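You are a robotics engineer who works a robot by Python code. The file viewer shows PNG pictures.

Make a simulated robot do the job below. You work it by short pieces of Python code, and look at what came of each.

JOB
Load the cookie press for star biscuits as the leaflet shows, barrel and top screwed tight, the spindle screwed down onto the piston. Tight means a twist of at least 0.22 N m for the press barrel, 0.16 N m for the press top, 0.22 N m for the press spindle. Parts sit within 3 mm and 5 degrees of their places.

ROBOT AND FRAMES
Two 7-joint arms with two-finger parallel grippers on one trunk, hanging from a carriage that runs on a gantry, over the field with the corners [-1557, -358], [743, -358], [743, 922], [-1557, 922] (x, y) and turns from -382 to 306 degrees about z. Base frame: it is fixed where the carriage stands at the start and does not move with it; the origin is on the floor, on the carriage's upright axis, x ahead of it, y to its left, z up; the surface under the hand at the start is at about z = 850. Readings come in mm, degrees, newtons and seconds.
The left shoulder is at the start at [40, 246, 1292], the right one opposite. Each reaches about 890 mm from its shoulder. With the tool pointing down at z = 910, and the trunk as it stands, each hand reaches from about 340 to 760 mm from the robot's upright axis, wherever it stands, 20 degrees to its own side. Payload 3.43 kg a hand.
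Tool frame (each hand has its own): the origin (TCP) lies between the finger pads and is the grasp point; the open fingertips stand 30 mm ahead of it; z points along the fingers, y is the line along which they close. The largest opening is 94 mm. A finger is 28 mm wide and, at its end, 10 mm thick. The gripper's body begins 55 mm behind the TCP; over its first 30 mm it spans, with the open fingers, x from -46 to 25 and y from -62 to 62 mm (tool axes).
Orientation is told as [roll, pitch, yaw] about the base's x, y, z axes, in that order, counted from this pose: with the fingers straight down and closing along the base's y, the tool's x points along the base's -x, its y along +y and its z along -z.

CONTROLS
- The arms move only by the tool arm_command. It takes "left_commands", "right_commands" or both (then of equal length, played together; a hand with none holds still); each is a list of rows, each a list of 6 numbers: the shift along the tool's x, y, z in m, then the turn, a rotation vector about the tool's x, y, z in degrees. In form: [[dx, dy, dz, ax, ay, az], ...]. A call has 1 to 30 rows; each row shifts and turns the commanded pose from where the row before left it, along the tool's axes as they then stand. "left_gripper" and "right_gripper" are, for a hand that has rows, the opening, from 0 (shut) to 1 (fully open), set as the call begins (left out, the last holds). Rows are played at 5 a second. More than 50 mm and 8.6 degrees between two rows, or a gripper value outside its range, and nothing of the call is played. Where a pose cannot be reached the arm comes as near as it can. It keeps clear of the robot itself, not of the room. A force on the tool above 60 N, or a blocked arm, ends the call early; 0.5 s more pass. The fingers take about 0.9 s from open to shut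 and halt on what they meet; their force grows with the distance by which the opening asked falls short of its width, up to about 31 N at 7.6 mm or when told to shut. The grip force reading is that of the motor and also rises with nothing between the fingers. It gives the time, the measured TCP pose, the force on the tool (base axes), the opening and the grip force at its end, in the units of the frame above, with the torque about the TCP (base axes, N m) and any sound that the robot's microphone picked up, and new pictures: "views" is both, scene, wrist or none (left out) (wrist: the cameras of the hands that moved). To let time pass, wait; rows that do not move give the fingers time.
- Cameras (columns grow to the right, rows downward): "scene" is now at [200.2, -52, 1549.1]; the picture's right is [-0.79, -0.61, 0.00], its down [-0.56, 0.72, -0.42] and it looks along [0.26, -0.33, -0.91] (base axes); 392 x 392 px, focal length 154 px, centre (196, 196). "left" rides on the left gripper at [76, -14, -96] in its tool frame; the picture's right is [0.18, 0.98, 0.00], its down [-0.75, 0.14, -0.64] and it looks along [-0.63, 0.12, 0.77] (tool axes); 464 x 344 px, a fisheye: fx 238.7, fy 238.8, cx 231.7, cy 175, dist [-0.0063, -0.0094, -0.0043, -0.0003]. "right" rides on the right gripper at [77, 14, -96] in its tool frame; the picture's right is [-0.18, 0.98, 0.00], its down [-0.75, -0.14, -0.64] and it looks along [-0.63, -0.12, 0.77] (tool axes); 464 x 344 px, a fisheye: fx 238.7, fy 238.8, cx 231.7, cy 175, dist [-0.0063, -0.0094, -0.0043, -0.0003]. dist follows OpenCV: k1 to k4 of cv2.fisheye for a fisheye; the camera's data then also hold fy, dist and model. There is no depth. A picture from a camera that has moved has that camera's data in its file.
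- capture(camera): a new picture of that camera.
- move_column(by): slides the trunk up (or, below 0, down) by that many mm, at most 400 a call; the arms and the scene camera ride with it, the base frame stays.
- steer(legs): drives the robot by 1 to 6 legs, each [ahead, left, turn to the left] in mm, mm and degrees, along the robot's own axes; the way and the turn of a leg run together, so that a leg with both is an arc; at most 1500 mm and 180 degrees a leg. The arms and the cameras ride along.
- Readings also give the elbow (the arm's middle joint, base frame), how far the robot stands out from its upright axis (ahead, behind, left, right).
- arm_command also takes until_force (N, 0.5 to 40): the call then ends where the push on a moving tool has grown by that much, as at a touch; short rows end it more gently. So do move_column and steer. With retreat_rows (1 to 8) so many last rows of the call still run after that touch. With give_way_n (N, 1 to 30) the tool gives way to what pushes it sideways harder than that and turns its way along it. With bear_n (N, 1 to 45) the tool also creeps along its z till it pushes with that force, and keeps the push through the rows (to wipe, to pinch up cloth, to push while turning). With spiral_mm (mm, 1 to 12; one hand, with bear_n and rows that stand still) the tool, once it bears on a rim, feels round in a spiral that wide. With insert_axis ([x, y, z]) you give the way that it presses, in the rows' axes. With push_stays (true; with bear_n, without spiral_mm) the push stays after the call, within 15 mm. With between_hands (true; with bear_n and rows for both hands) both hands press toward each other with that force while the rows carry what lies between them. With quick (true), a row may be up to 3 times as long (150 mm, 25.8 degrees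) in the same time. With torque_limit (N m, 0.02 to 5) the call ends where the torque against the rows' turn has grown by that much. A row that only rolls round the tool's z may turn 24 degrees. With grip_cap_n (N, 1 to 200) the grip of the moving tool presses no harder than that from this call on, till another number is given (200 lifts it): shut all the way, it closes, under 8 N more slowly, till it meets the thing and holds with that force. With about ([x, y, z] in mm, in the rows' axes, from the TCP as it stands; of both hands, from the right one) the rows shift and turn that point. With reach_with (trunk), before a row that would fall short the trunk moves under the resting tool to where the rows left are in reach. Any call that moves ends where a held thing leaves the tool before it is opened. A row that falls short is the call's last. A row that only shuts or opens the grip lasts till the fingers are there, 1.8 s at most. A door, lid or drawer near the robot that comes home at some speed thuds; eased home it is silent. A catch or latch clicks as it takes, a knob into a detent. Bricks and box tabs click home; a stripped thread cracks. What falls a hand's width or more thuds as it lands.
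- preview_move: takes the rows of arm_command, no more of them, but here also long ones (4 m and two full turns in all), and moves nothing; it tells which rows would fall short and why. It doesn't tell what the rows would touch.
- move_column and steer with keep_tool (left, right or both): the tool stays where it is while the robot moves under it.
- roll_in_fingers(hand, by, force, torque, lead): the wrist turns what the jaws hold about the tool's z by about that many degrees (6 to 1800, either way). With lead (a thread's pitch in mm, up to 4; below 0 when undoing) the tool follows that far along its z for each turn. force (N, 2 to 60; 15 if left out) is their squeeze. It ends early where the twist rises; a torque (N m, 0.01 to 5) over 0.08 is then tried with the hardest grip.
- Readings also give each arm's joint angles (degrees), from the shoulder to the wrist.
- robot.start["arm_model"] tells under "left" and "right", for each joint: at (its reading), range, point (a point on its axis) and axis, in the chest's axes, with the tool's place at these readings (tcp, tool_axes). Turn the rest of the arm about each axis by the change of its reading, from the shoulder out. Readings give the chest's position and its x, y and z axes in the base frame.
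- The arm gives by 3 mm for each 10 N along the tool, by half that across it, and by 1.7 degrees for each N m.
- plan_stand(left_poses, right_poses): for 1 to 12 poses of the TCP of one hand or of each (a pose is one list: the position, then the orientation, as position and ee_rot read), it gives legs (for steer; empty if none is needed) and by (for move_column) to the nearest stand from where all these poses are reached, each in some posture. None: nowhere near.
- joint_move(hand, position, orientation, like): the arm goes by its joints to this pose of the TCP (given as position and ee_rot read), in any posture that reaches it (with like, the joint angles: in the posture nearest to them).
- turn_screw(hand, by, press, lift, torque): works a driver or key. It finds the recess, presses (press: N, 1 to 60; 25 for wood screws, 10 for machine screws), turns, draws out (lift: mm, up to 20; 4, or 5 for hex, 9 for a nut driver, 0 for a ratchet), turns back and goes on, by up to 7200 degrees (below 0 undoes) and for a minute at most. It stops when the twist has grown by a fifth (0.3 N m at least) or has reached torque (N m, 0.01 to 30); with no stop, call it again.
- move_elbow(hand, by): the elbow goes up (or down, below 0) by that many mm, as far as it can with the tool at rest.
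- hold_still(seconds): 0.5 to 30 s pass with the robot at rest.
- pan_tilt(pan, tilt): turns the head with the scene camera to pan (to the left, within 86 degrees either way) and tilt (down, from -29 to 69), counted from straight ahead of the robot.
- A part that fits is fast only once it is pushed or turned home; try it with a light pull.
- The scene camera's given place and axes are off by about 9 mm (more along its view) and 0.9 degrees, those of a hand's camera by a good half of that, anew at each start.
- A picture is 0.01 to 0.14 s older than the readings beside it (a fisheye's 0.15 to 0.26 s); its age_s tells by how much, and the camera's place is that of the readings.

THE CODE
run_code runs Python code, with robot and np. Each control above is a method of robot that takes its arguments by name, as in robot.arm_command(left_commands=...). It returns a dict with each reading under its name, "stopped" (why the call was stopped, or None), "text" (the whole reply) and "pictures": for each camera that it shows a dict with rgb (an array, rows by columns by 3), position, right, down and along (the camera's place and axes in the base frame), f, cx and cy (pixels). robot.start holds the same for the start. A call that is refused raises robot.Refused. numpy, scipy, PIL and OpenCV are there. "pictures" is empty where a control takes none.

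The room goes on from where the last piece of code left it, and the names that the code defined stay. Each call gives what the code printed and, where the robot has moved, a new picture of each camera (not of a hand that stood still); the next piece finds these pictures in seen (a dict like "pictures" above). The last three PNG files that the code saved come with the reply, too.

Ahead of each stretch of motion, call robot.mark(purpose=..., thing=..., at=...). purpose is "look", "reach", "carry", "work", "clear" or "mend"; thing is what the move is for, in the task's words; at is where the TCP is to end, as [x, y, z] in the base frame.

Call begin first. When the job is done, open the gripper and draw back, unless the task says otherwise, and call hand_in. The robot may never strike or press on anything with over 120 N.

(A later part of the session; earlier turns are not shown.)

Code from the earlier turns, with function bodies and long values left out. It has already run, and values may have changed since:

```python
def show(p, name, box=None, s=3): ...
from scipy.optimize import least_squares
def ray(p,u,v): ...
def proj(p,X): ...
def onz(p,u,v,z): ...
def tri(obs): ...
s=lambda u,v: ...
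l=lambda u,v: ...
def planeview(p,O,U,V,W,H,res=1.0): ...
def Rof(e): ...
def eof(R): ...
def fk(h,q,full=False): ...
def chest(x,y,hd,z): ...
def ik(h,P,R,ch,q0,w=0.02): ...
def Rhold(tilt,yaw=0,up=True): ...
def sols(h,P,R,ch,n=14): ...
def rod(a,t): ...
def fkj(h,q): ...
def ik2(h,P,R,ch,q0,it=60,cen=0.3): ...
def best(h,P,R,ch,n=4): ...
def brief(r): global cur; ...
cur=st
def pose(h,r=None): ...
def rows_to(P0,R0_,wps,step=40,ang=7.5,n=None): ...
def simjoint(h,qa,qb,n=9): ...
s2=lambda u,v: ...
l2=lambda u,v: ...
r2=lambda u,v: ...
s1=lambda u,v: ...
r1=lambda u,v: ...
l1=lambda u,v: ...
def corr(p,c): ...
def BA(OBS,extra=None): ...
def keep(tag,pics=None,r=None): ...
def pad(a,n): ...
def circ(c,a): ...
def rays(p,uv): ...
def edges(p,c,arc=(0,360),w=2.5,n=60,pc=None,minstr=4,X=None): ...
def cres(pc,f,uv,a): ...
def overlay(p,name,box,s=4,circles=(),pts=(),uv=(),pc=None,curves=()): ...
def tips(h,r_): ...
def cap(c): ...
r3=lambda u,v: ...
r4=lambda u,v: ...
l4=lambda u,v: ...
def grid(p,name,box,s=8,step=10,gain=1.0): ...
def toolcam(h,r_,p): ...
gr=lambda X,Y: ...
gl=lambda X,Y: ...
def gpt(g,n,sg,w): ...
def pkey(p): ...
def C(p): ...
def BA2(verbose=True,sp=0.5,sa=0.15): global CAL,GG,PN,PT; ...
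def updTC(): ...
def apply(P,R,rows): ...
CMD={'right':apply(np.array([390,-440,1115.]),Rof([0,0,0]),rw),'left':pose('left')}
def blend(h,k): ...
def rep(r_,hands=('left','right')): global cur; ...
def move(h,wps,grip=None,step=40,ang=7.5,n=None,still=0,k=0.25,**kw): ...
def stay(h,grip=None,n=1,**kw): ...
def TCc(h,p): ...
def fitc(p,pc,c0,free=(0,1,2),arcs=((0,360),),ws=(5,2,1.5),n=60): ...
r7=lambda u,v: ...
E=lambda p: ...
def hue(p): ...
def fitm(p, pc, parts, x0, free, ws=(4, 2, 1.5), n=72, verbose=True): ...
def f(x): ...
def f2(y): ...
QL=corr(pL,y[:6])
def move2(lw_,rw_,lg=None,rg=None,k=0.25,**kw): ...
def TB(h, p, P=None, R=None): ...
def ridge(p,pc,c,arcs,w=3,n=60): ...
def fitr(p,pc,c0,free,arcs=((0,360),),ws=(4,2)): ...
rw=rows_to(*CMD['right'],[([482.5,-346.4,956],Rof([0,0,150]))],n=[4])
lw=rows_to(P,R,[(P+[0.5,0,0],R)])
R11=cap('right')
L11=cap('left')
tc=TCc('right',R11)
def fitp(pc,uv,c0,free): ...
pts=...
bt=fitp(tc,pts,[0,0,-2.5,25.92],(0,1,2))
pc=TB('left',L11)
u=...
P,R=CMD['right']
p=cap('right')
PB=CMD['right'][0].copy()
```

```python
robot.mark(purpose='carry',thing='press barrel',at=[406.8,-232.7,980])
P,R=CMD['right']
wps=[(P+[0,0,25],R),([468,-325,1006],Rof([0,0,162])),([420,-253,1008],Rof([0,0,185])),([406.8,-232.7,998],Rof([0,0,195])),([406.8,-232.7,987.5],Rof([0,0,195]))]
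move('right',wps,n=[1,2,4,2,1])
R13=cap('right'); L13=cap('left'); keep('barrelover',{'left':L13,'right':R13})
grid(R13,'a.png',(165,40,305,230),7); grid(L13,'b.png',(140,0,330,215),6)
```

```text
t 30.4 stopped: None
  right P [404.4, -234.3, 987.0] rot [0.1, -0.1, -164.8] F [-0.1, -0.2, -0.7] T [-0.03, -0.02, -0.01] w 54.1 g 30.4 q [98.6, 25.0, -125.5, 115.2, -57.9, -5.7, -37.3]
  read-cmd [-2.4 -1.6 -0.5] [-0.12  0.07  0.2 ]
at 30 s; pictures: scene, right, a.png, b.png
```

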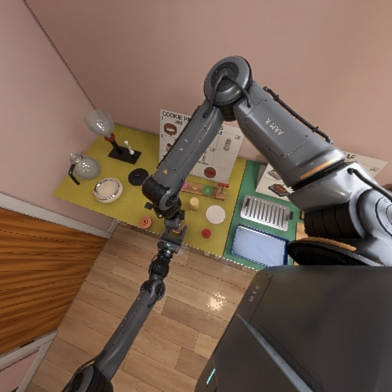

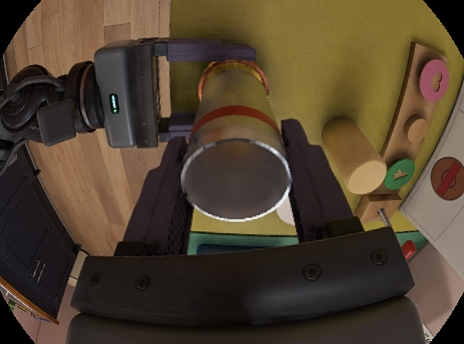

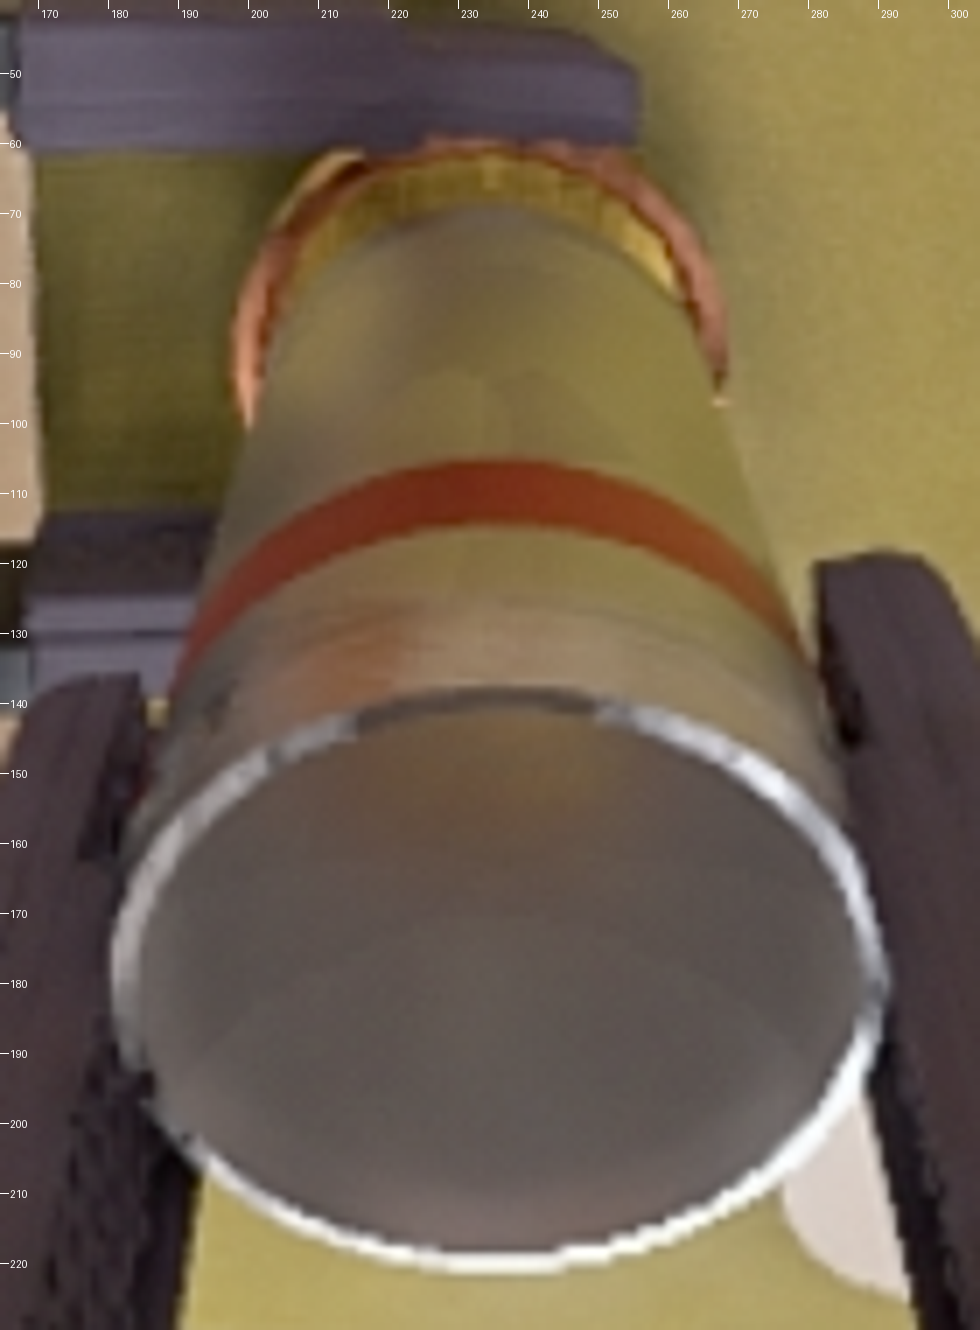

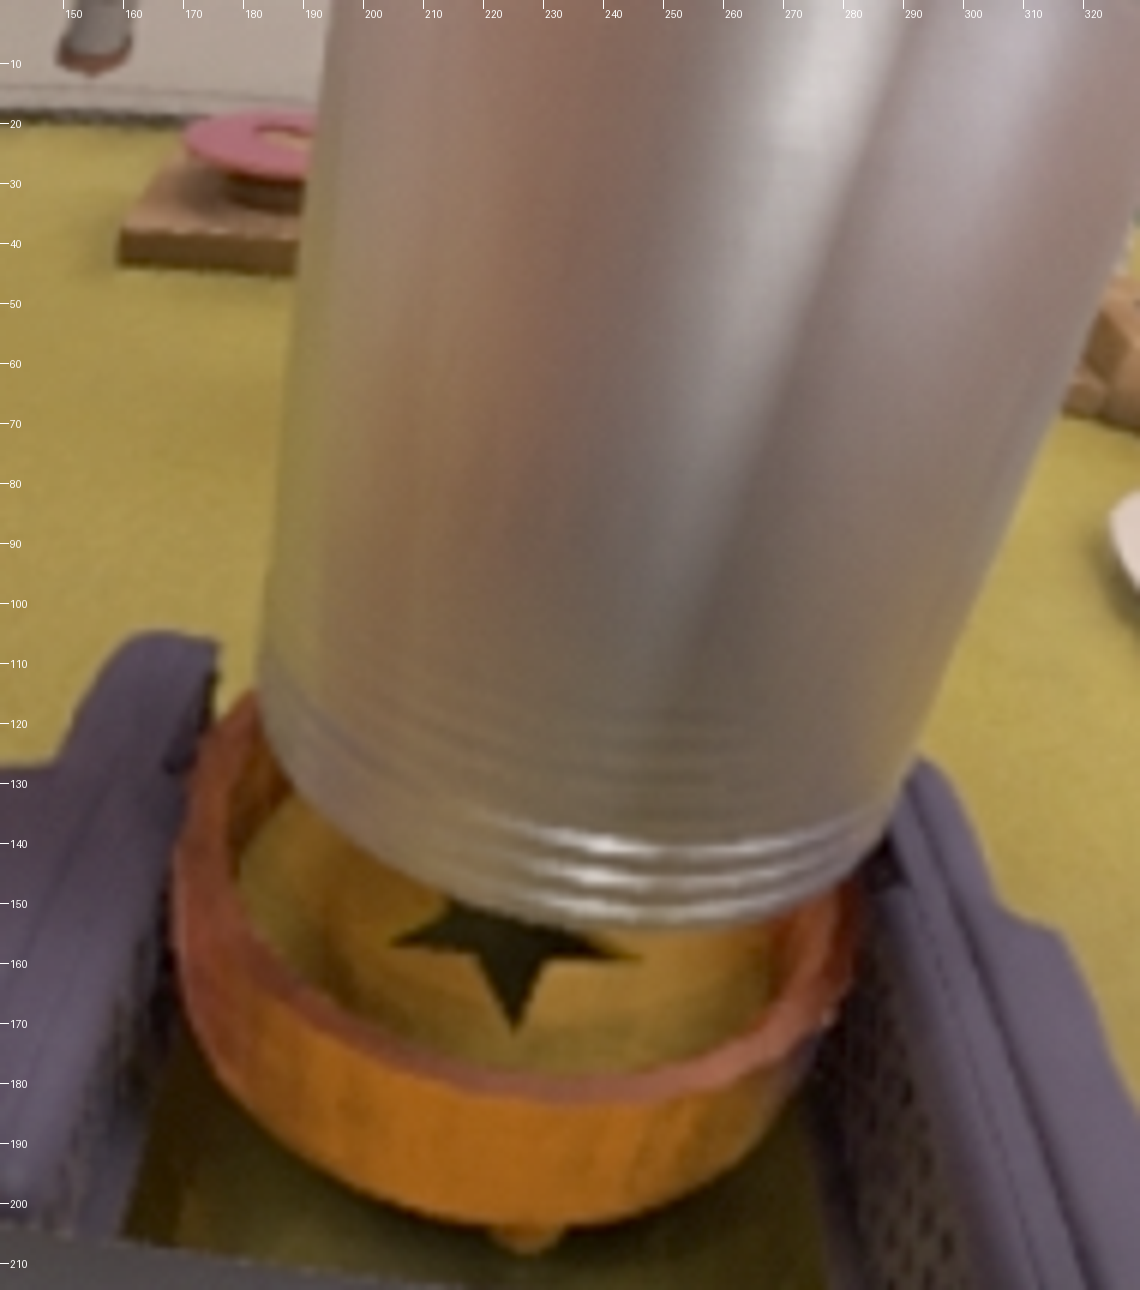

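```python
def sil_res(pc,uv,A,d,r):
    D=rays(pc,np.array(uv,float)); n=np.cross(D,d); n/=np.linalg.norm(n,axis=1)[:,None]
    return np.abs(n@(A-pc['position']))-r
def circ3(A,d,r):
    e1=np.cross([0,1,0],d); e1/=np.linalg.norm(e1); e2=np.cross(d,e1)
    return lambda a:A+r*(np.cos(a)[:,None]*e1+np.sin(a)[:,None]*e2)
def near_res(pc,f,uv):
    uv=np.array(uv,float); aa=np.linspace(0,2*np.pi,360); q=proj(pc,f(aa)); a=aa[np.linalg.norm(uv[:,None]-q[None],axis=-1).argmin(1)]
    return cres(pc,f,uv,a)
l13=lambda L_:np.array(L_)/6-.5+[140,0]; r13=lambda L_:np.array(L_)/7-.5+[165,40]
sil=l13([(328,0),(294,280),(272,560),(259,670),(1130,230),(1058,420),(985,580),(912,760)]); bot=l13([(300,795),(380,868),(500,915),(650,931),(760,918),(850,870)])
pcL=TB('left',L13); pcR=TB('right',R13)
print('ring L'); rgL=fitp(pcL,l13([(174,870),(200,755),(250,695),(852,935),(838,985),(560,1104),(400,1072),(700,1090)]),[406.8,-231.5,874.8,32],(0,1))
def fb(x):
    d=np.array([x[3],x[4],100]); d/=np.linalg.norm(d)
    return np.r_[sil_res(pcL,sil,x[:3],d,27.5)*2,near_res(pcL,circ3(x[:3],d,27.3),bot),x[3:5]/2]
o=least_squares(fb,[405,-234,882,0,0]); print('barrel foot L',o.x,o.fun); xb=o.x
print('rim R'); rim,u=fitr(R13,pcR,[405,-234,990,25.92],(0,1,2),arcs=((60,300),),ws=(3,1.5))
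print('ring R'); rgR=fitp(pcR,r13([(231,365),(262,250),(310,183),(490,138),(640,173),(700,243),(728,345)]),[406.8,-232.7,873,32],(0,1))
ft=fitp(pcR,r13([(490,203),(400,222),(330,262),(580,221),(650,275),(288,325)]),[405,-234,rim[2]-111,27],(0,1))
print(CMD['right'][0],cur['right_position'])
overlay(L13,'b.png',(140,60,330,215),6,[rgL,np.r_[xb[:3],27.3]],pc=pcL); overlay(R13,'a.png',(165,40,305,230),7,[rim,rgR,ft],pc=pcR)
```

```text
ring L
  pts [ 407.22 -232.14  874.8    32.  ] 1.49
barrel foot L [ 404.89 -233.44  887.97    0.24   -0.08] [ 0.02 -0.14 -0.68  0.19 -0.07  0.46 -0.31  0.45 -0.32 -1.02 -0.15  0.93  0.59 -0.07  0.12 -0.04]
rim R
  ridge [ 406.05 -233.14  992.05   25.92] 37 0.13
ring R
  pts [ 408.86 -231.94  873.     32.  ] 1.38
  pts [ 406.24 -232.79  881.05   27.  ] 0.32
[ 406.2  -233.1   987.38] [404.4, -234.3, 987.0]
at 30 s; pictures: b.png, a.png
```

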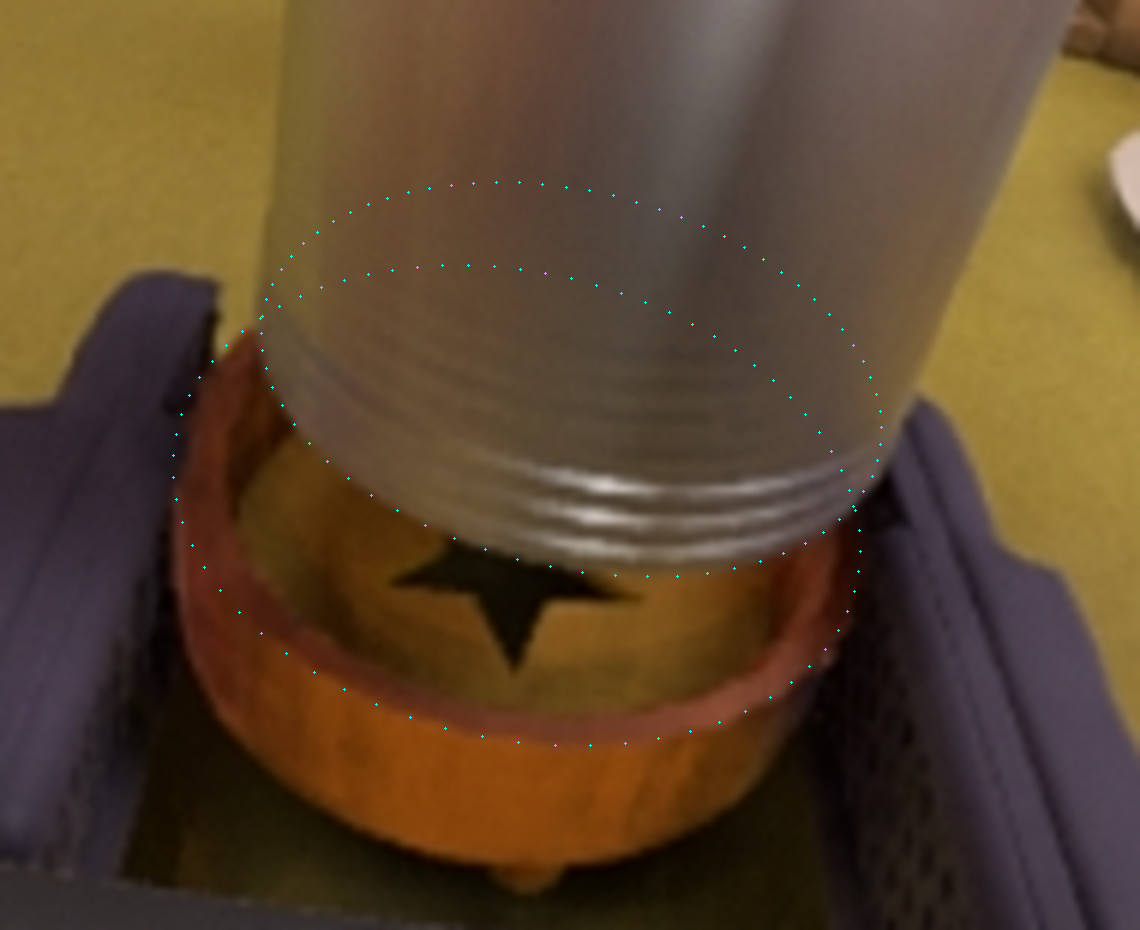

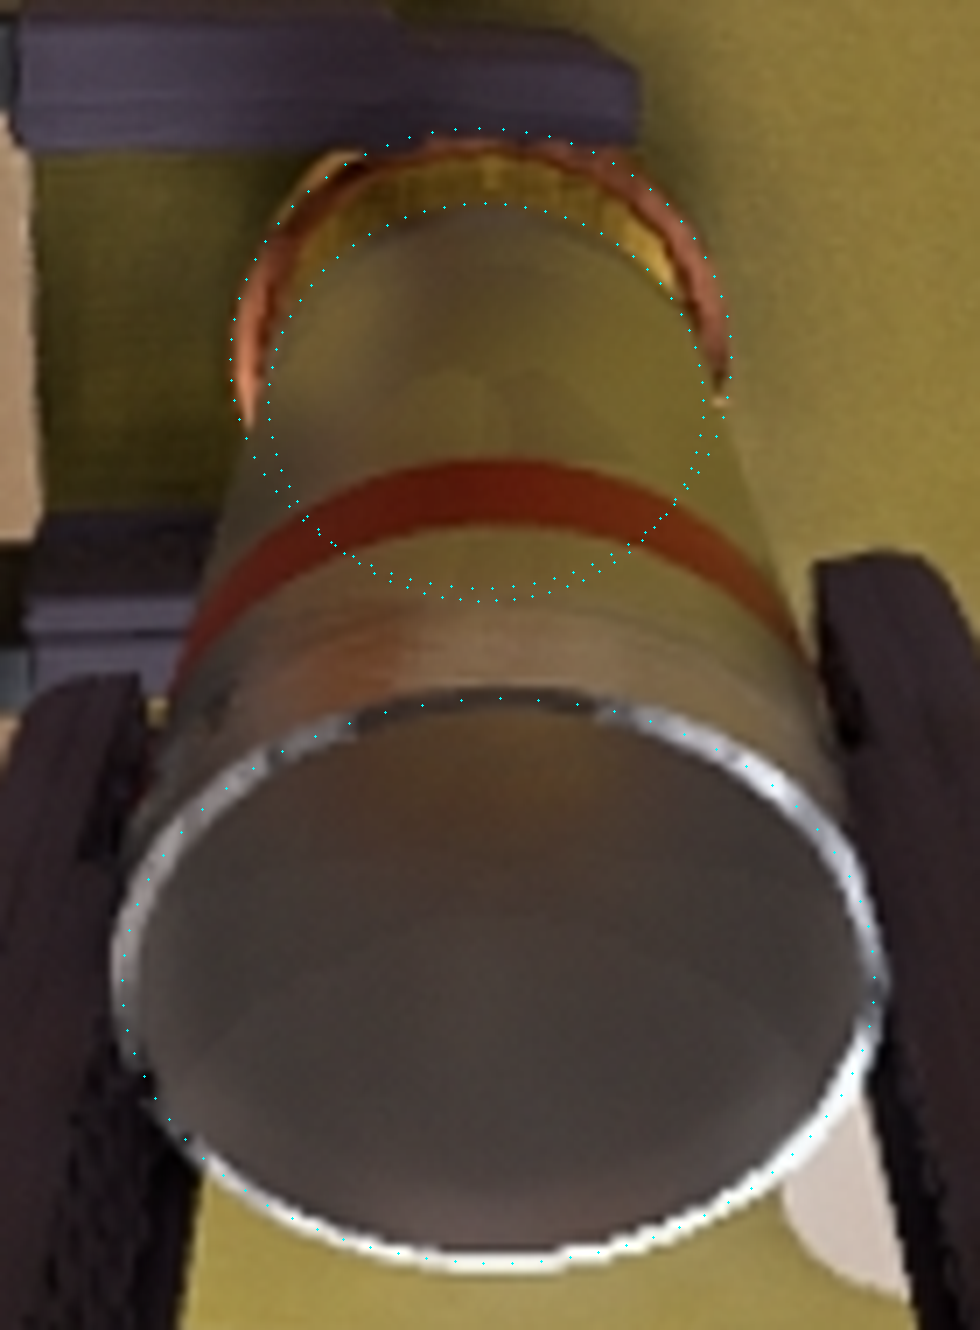

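```python
P,R=CMD['right']; P1=P+[2.3,1.1,-4]
robot.mark(purpose='carry',thing='press barrel',at=[407,-232.5,972])
move('right',[(P1,R),(P1+[0,0,-20],R)],n=[2,10],until_force=4,k=0)
R14=cap('right'); L14=cap('left'); keep('barreltouch',{'left':L14,'right':R14})
grid(R14,'a.png',(165,40,305,230),6); grid(L14,'b.png',(140,0,330,215),6)
```

```text
t 32.5 stopped: stopped in row 8 (right hand): the force on the tool changed by as much as was asked; the commanded pose now lies on the row's line, as far along as the tool got
  right P [409.3, -232.2, 976.9] rot [0.1, -0.1, -164.8] F [0.7, 0.5, -1.0] T [-0.01, -0.01, 0.0] w 54.1 g 30.9 q [97.3, 24.1, -125.7, 113.3, -57.3, -6.1, -38.0]
  > stopped in row 8 (right hand): the force on the tool changed by as much as was asked; the commanded pose now lies on the row's line, as far along as the tool got
  read-cmd [ 0.8  -0.2  13.52] [-0.09  0.05  0.15]
at 32 s; pictures: scene, right, a.png, b.png
```

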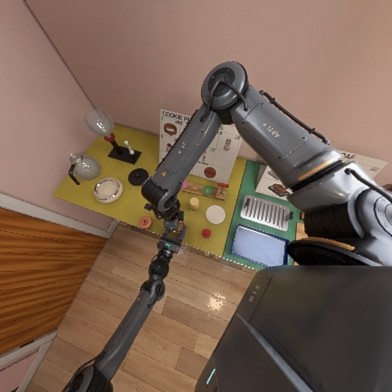

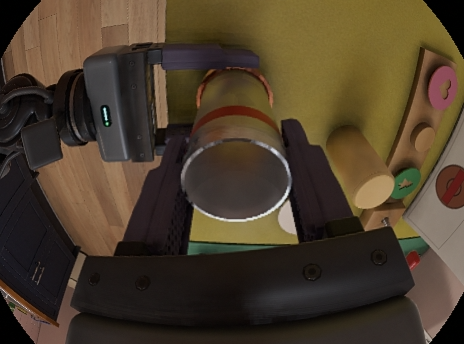

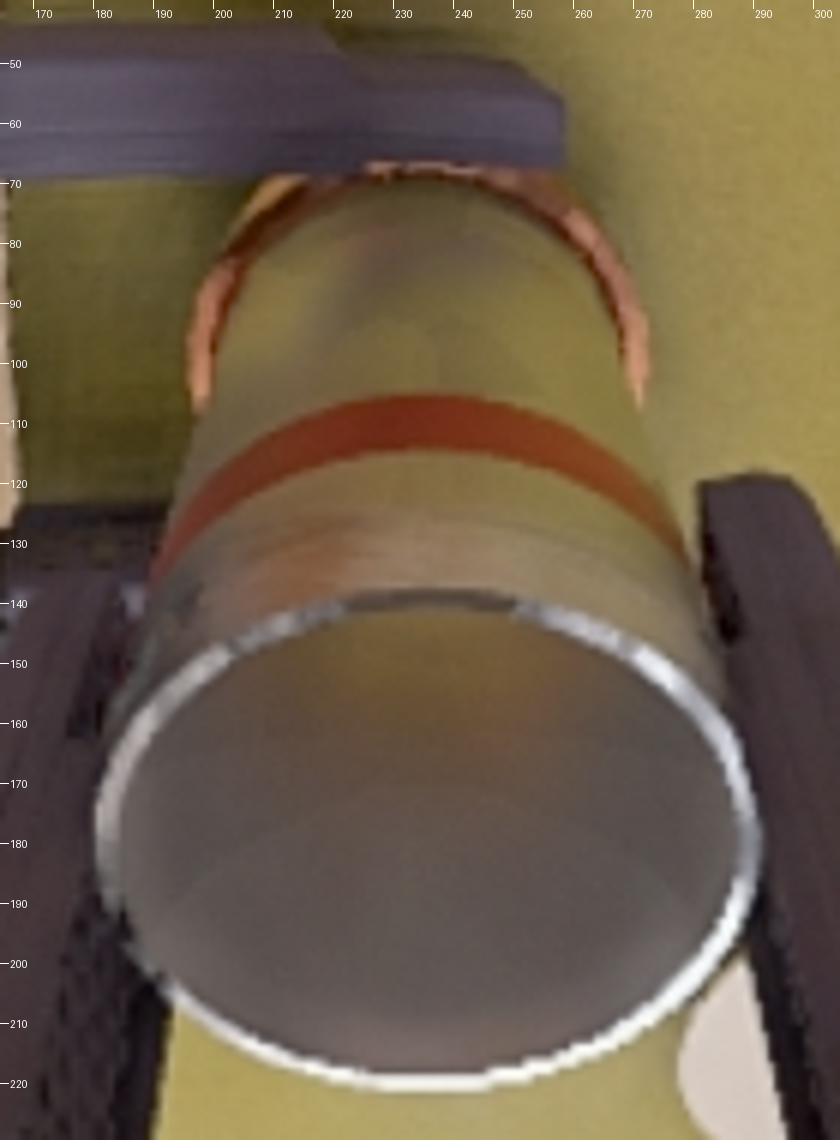

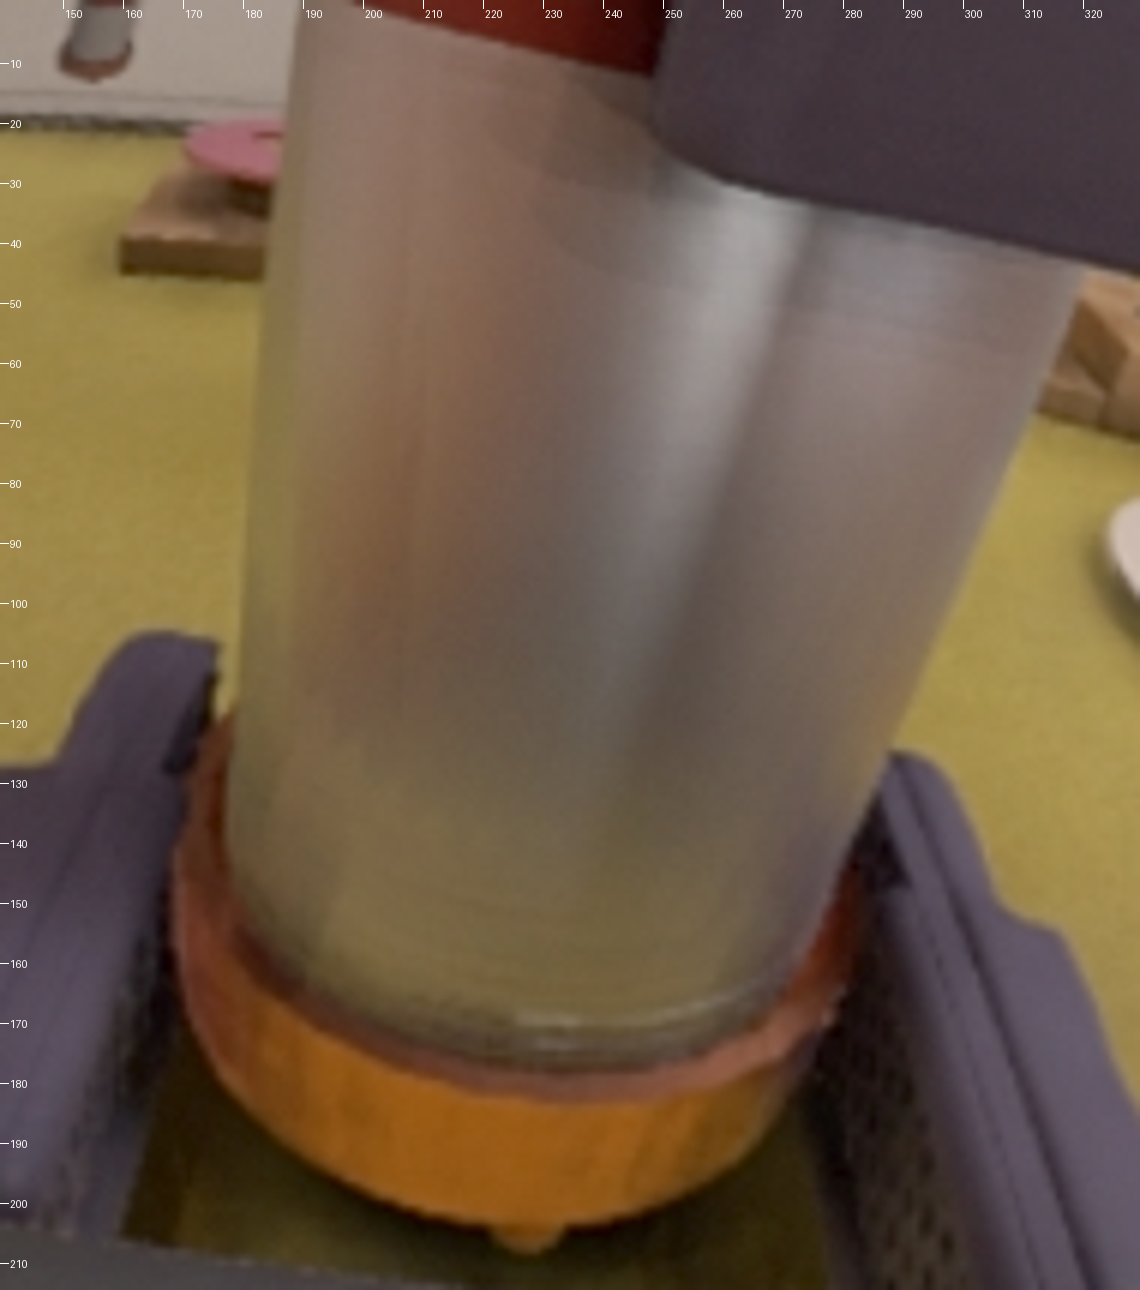

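```python
sil=l13([(294,0),(266,260),(240,560),(223,810),(1077,268),(1020,450),(935,660),(893,748)])
def fb2(x):
    d=np.array([x[2],x[3],100]); d/=np.linalg.norm(d)
    return np.r_[sil_res(pcL,sil,np.r_[x[:2],877],d,27.5)*2,x[2:4]/1]
o=least_squares(fb2,[405,-234,0,0]); print('barrel foot L',o.x,o.fun)
print('ring L'); rgL=fitp(pcL,l13([(172,870),(198,760),(230,712),(852,935),(838,985),(560,1104),(400,1072),(700,1090)]),[406.8,-231.5,874.8,32],(0,1))
pcR=TB('right',R14); r14=lambda L_:np.array(L_)/6-.5+[165,40]
rim,u=fitr(R14,pcR,[409,-232,981,25.92],(0,1,2),arcs=((60,300),),ws=(3,1.5))
rgR=fitp(pcR,r14([(186,355),(200,290),(228,245),(270,198),(560,185),(610,235),(640,295),(650,360)]),[406.8,-232.7,873,32],(0,1))
print(CMD['right'][0])
overlay(R14,'a.png',(180,50,290,130),12,[rgR,rgR-[0,0,0,4],np.r_[rim[:2],rim[2]-110,27.3]],pc=pcR)
grid(R14,'b.png',(180,50,290,130),12); grid(L14,'c.png',(160,100,300,200),9)
```

```text
barrel foot L [ 407.03 -232.44    0.11   -0.39] [-0.06 -0.44 -0.2   0.68 -1.4   0.44  0.77  0.16  0.11 -0.39]
ring L
  pts [ 407.24 -232.13  874.8    32.  ] 1.6
  ridge [ 409.08 -232.21  981.61   25.92] 37 0.1
  pts [ 409.85 -232.47  873.     32.  ] 1.86
[ 409.3 -232.2  976.9]
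at 32 s; pictures: a.png, b.png, c.png
```

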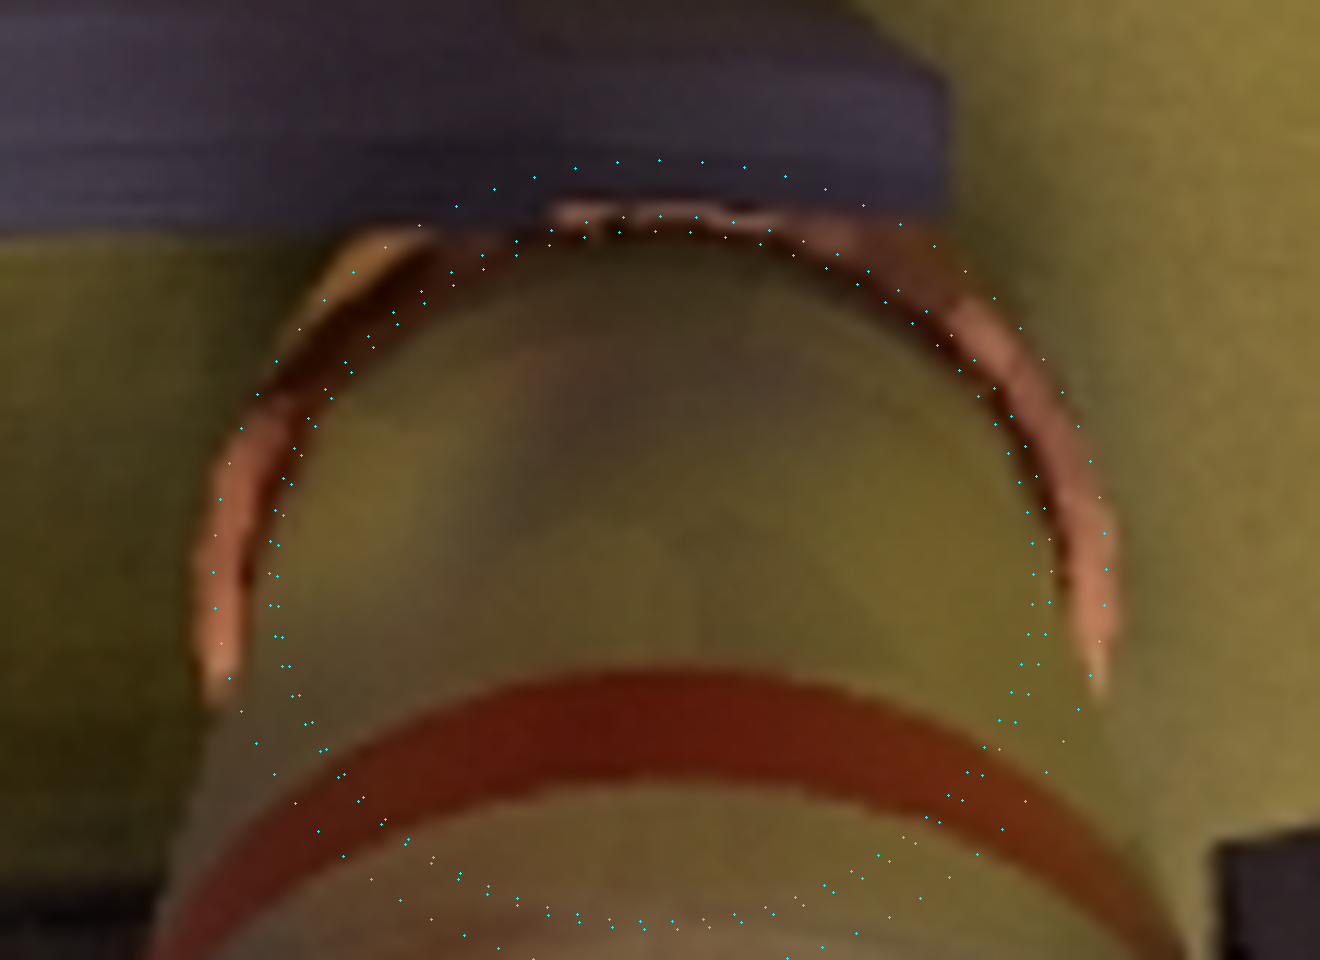

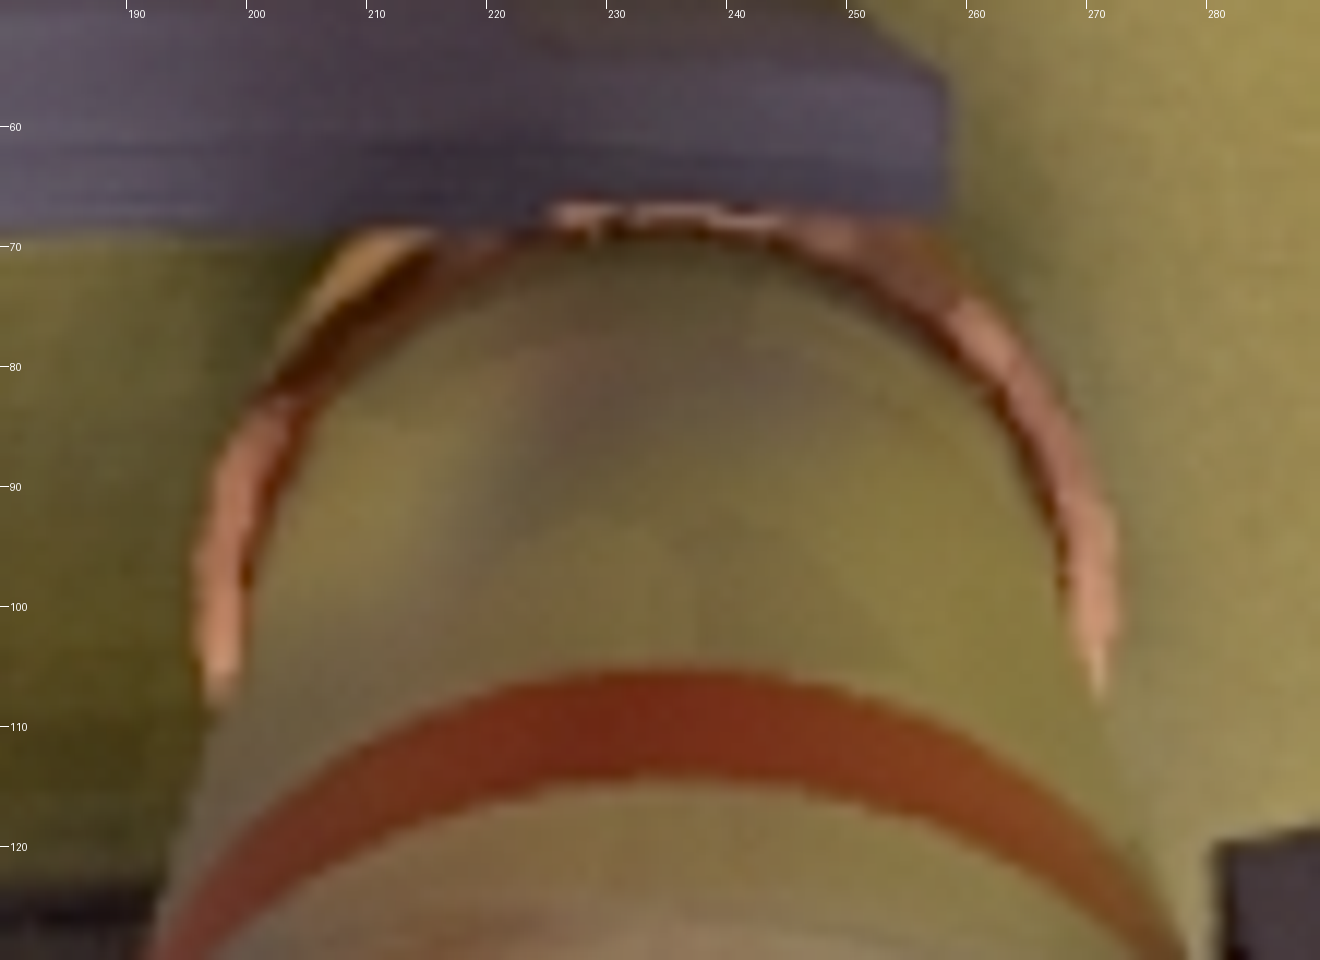

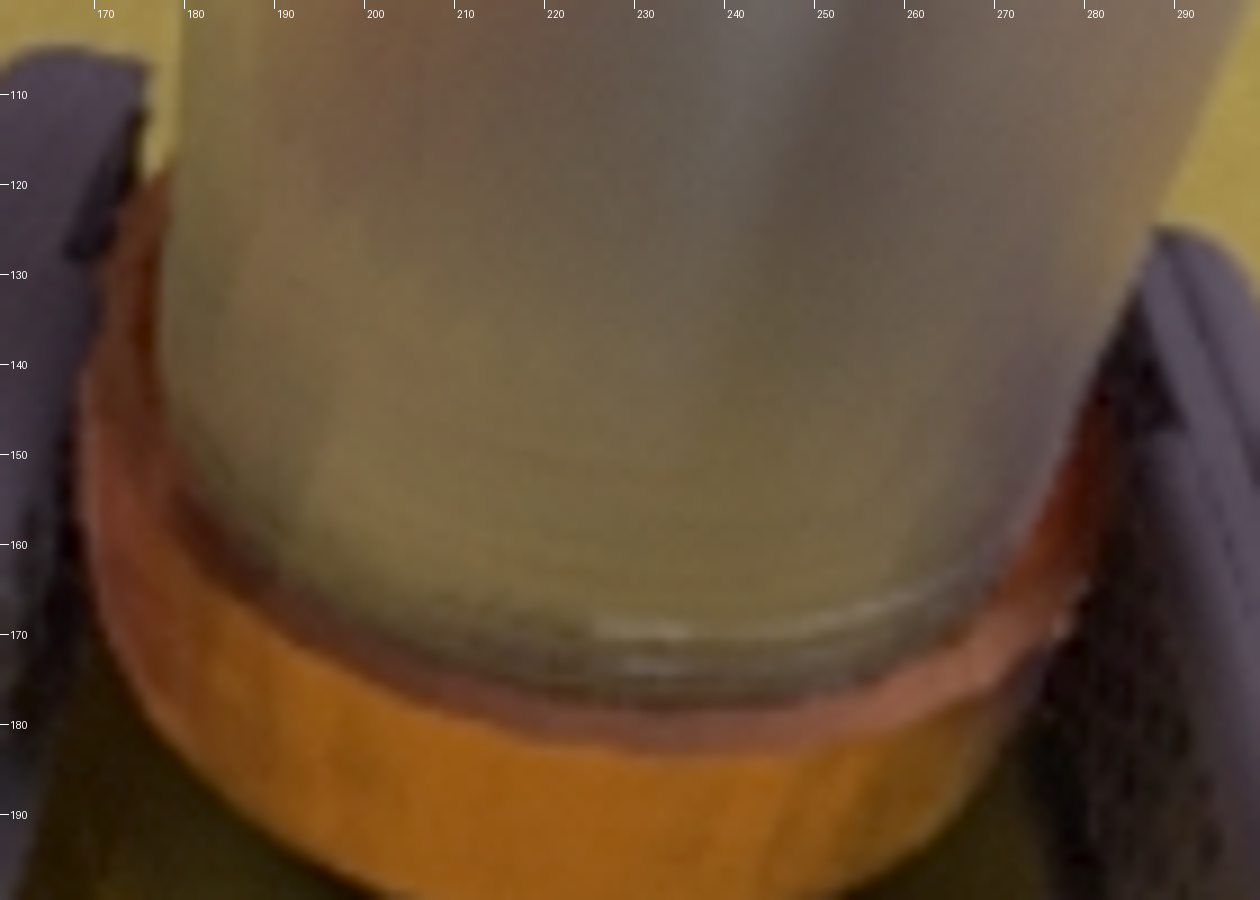

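```python
robot.mark(purpose='work',thing='press barrel',at=[407.5,-232.5,967])
rep(robot.arm_command(right_commands=[[0,0,0,0,0,0]]*2+[[0,0,0,0,0,15]]*13,bear_n=6,torque_limit=0.2))
blend('right',1)
L15=cap('left'); grid(L15,'b.png',(140,0,330,215),5)
```

```text
t 35.9 stopped: None
  left P [407.8, -216.3, 870.3] rot [1.2, 80.1, 90.9] F [2.6, 0.8, -0.1] T [-0.02, 0.0, 0.02] w 63.0 g 30.3 q [38.4, 21.0, -106.6, 77.2, 24.8, 13.7, -133.0]
  right P [407.7, -233.5, 971.9] rot [-0.1, 0.5, -0.1] F [-2.8, -1.8, 3.8] T [-0.07, 0.27, 0.0] w 54.1 g 30.7 q [76.7, 31.4, -99.8, 109.8, -78.4, -16.0, 149.6]
at 36 s; pictures: scene, right, b.png
```

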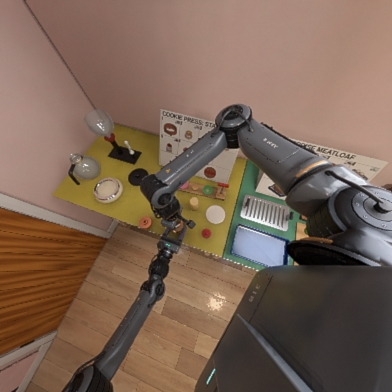

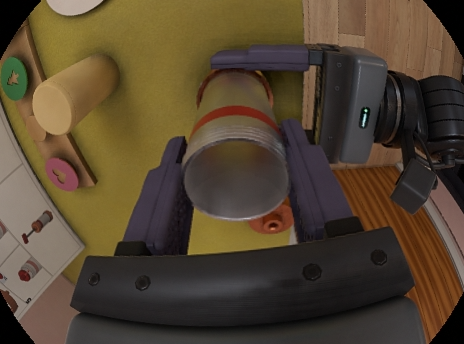

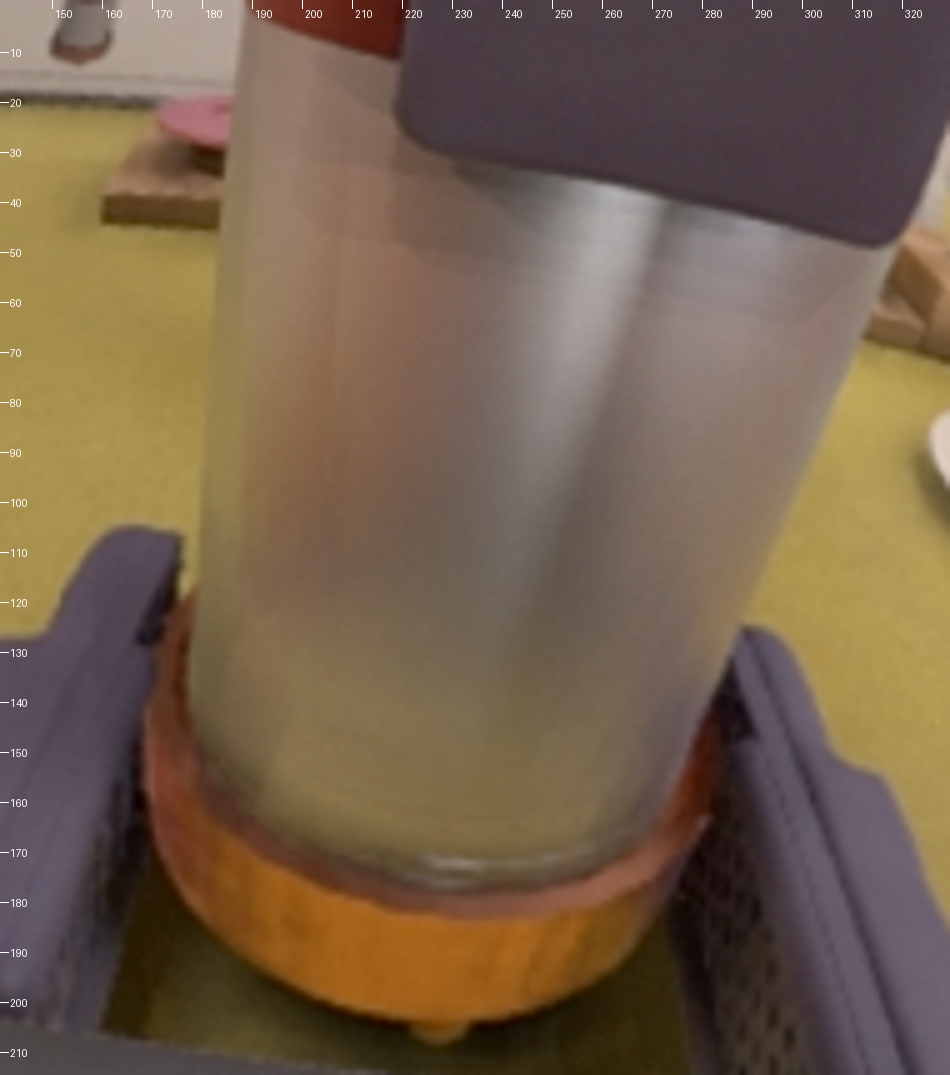

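```python
rep(robot.roll_in_fingers(hand='right',by=1440,force=20,torque=0.33,lead=3))
blend('right',1)
L16=cap('left'); grid(L16,'b.png',(140,0,330,215),5)
```

```text
t 86.7 stopped: the twist at the wrist rose to the torque asked for
  left P [406.3, -216.8, 870.9] rot [1.3, 80.0, 91.0] F [-0.5, -0.1, 0.2] T [0.02, -0.01, -0.01] w 63.0 g 30.4 q [38.4, 20.9, -106.6, 77.3, 24.8, 13.5, -133.0]
  right P [407.2, -233.3, 966.1] rot [0.0, 0.9, 167.7] F [-0.2, 0.0, 0.7] T [0.0, -0.03, -0.02] w 69.4 g 0.0 q [76.0, 31.9, -100.4, 110.5, -77.0, -18.1, -18.4]
  > left_mean force: [-0.14, -0.11, -0.08]
  > right_mean force: [0.22, 0.02, 0.22]
  > fingers rolled: 544.0
  > strokes: 6
  > stopped: the twist at the wrist rose to the torque asked for
at 87 s; pictures: scene, right, b.png
```

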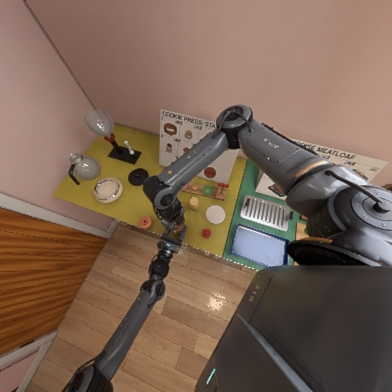

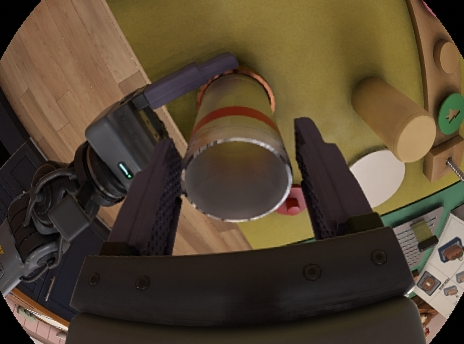

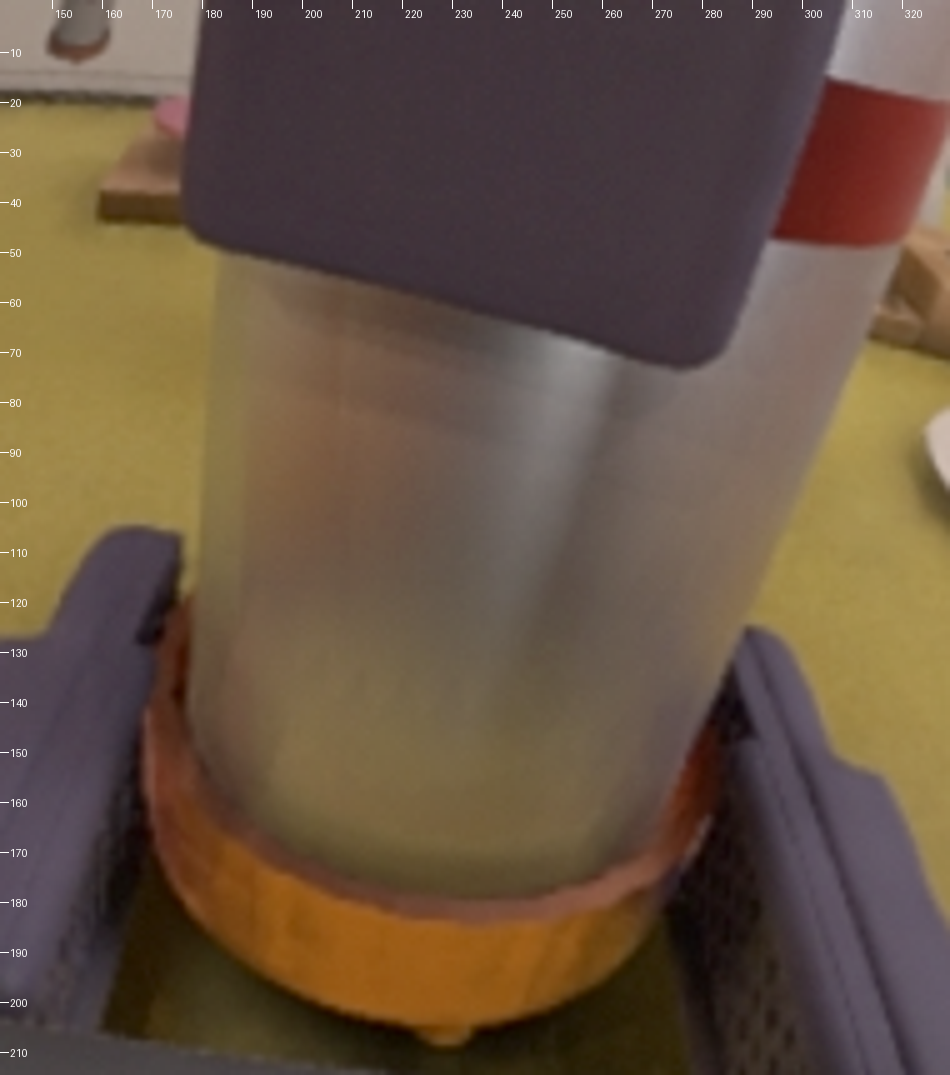

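```python
R16=keep('barreltight',{**seen,'left':L16})['right']
l16=lambda L_:np.array(L_)/5-.5+[140,0]
sil=l16([(216,260),(205,400),(196,560),(187,700),(948,105),(903,245),(843,385),(780,520),(735,625)])
o=least_squares(fb2,[405,-234,0,0]); print('barrel axis L',o.x,o.fun); ax=o.x
b1=fitp(pcL,l16([(790,241),(840,246),(890,245)]),[ax[0]+ax[2]*.55,ax[1]+ax[3]*.55,930,27.5],(2,))
b0=fitp(pcL,l13([(360,2),(500,39),(640,72)]),[407.03,-232.6,935,27.5],(2,))
b00=fitp(pcL,l16([(260,24),(320,43),(390,57)]),[407.03,-232.6,935,27.5],(2,))
tc=TCc('right',R16); rim,u=fitr(R16,tc,[0,0,-4.7,25.92],(0,1,2),arcs=((90,270),),ws=(3,1.5))
# band on the table, from the first close left picture
b2=fitp(QL,np.array([(190,50),(260,58),(340,60),(420,55),(485,44)])/7-.5+[120,0],[483,-346,915,27.5],(2,))
dsk=fitp(pcL,np.array([(430,350),(520,285),(640,264),(780,295),(900,390),(940,470)])/6-.5+[110,80],[407.3,-231.3,861,27.3],(2,))
grid(R16,'a.png',(140,50,340,250),6)
```

```text
barrel axis L [ 407.21 -233.49   -0.39    0.16] [ 0.16 -0.05 -0.35  0.22 -0.44  0.92  0.49 -0.51 -0.47 -0.39  0.16]
  pts [ 407.   -233.4   931.66   27.5 ] 6.93
  pts [ 407.03 -232.6   940.09   27.5 ] 5.3
  pts [ 407.03 -232.6   938.81   27.5 ] 5.14
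  ridge [ 3.1  -0.31 -7.84 25.92] 29 0.18
  pts [ 483.   -346.    918.11   27.5 ] 2.7
  pts [ 407.3  -231.3   862.05   27.3 ] 1.53
at 87 s; pictures: a.png
```

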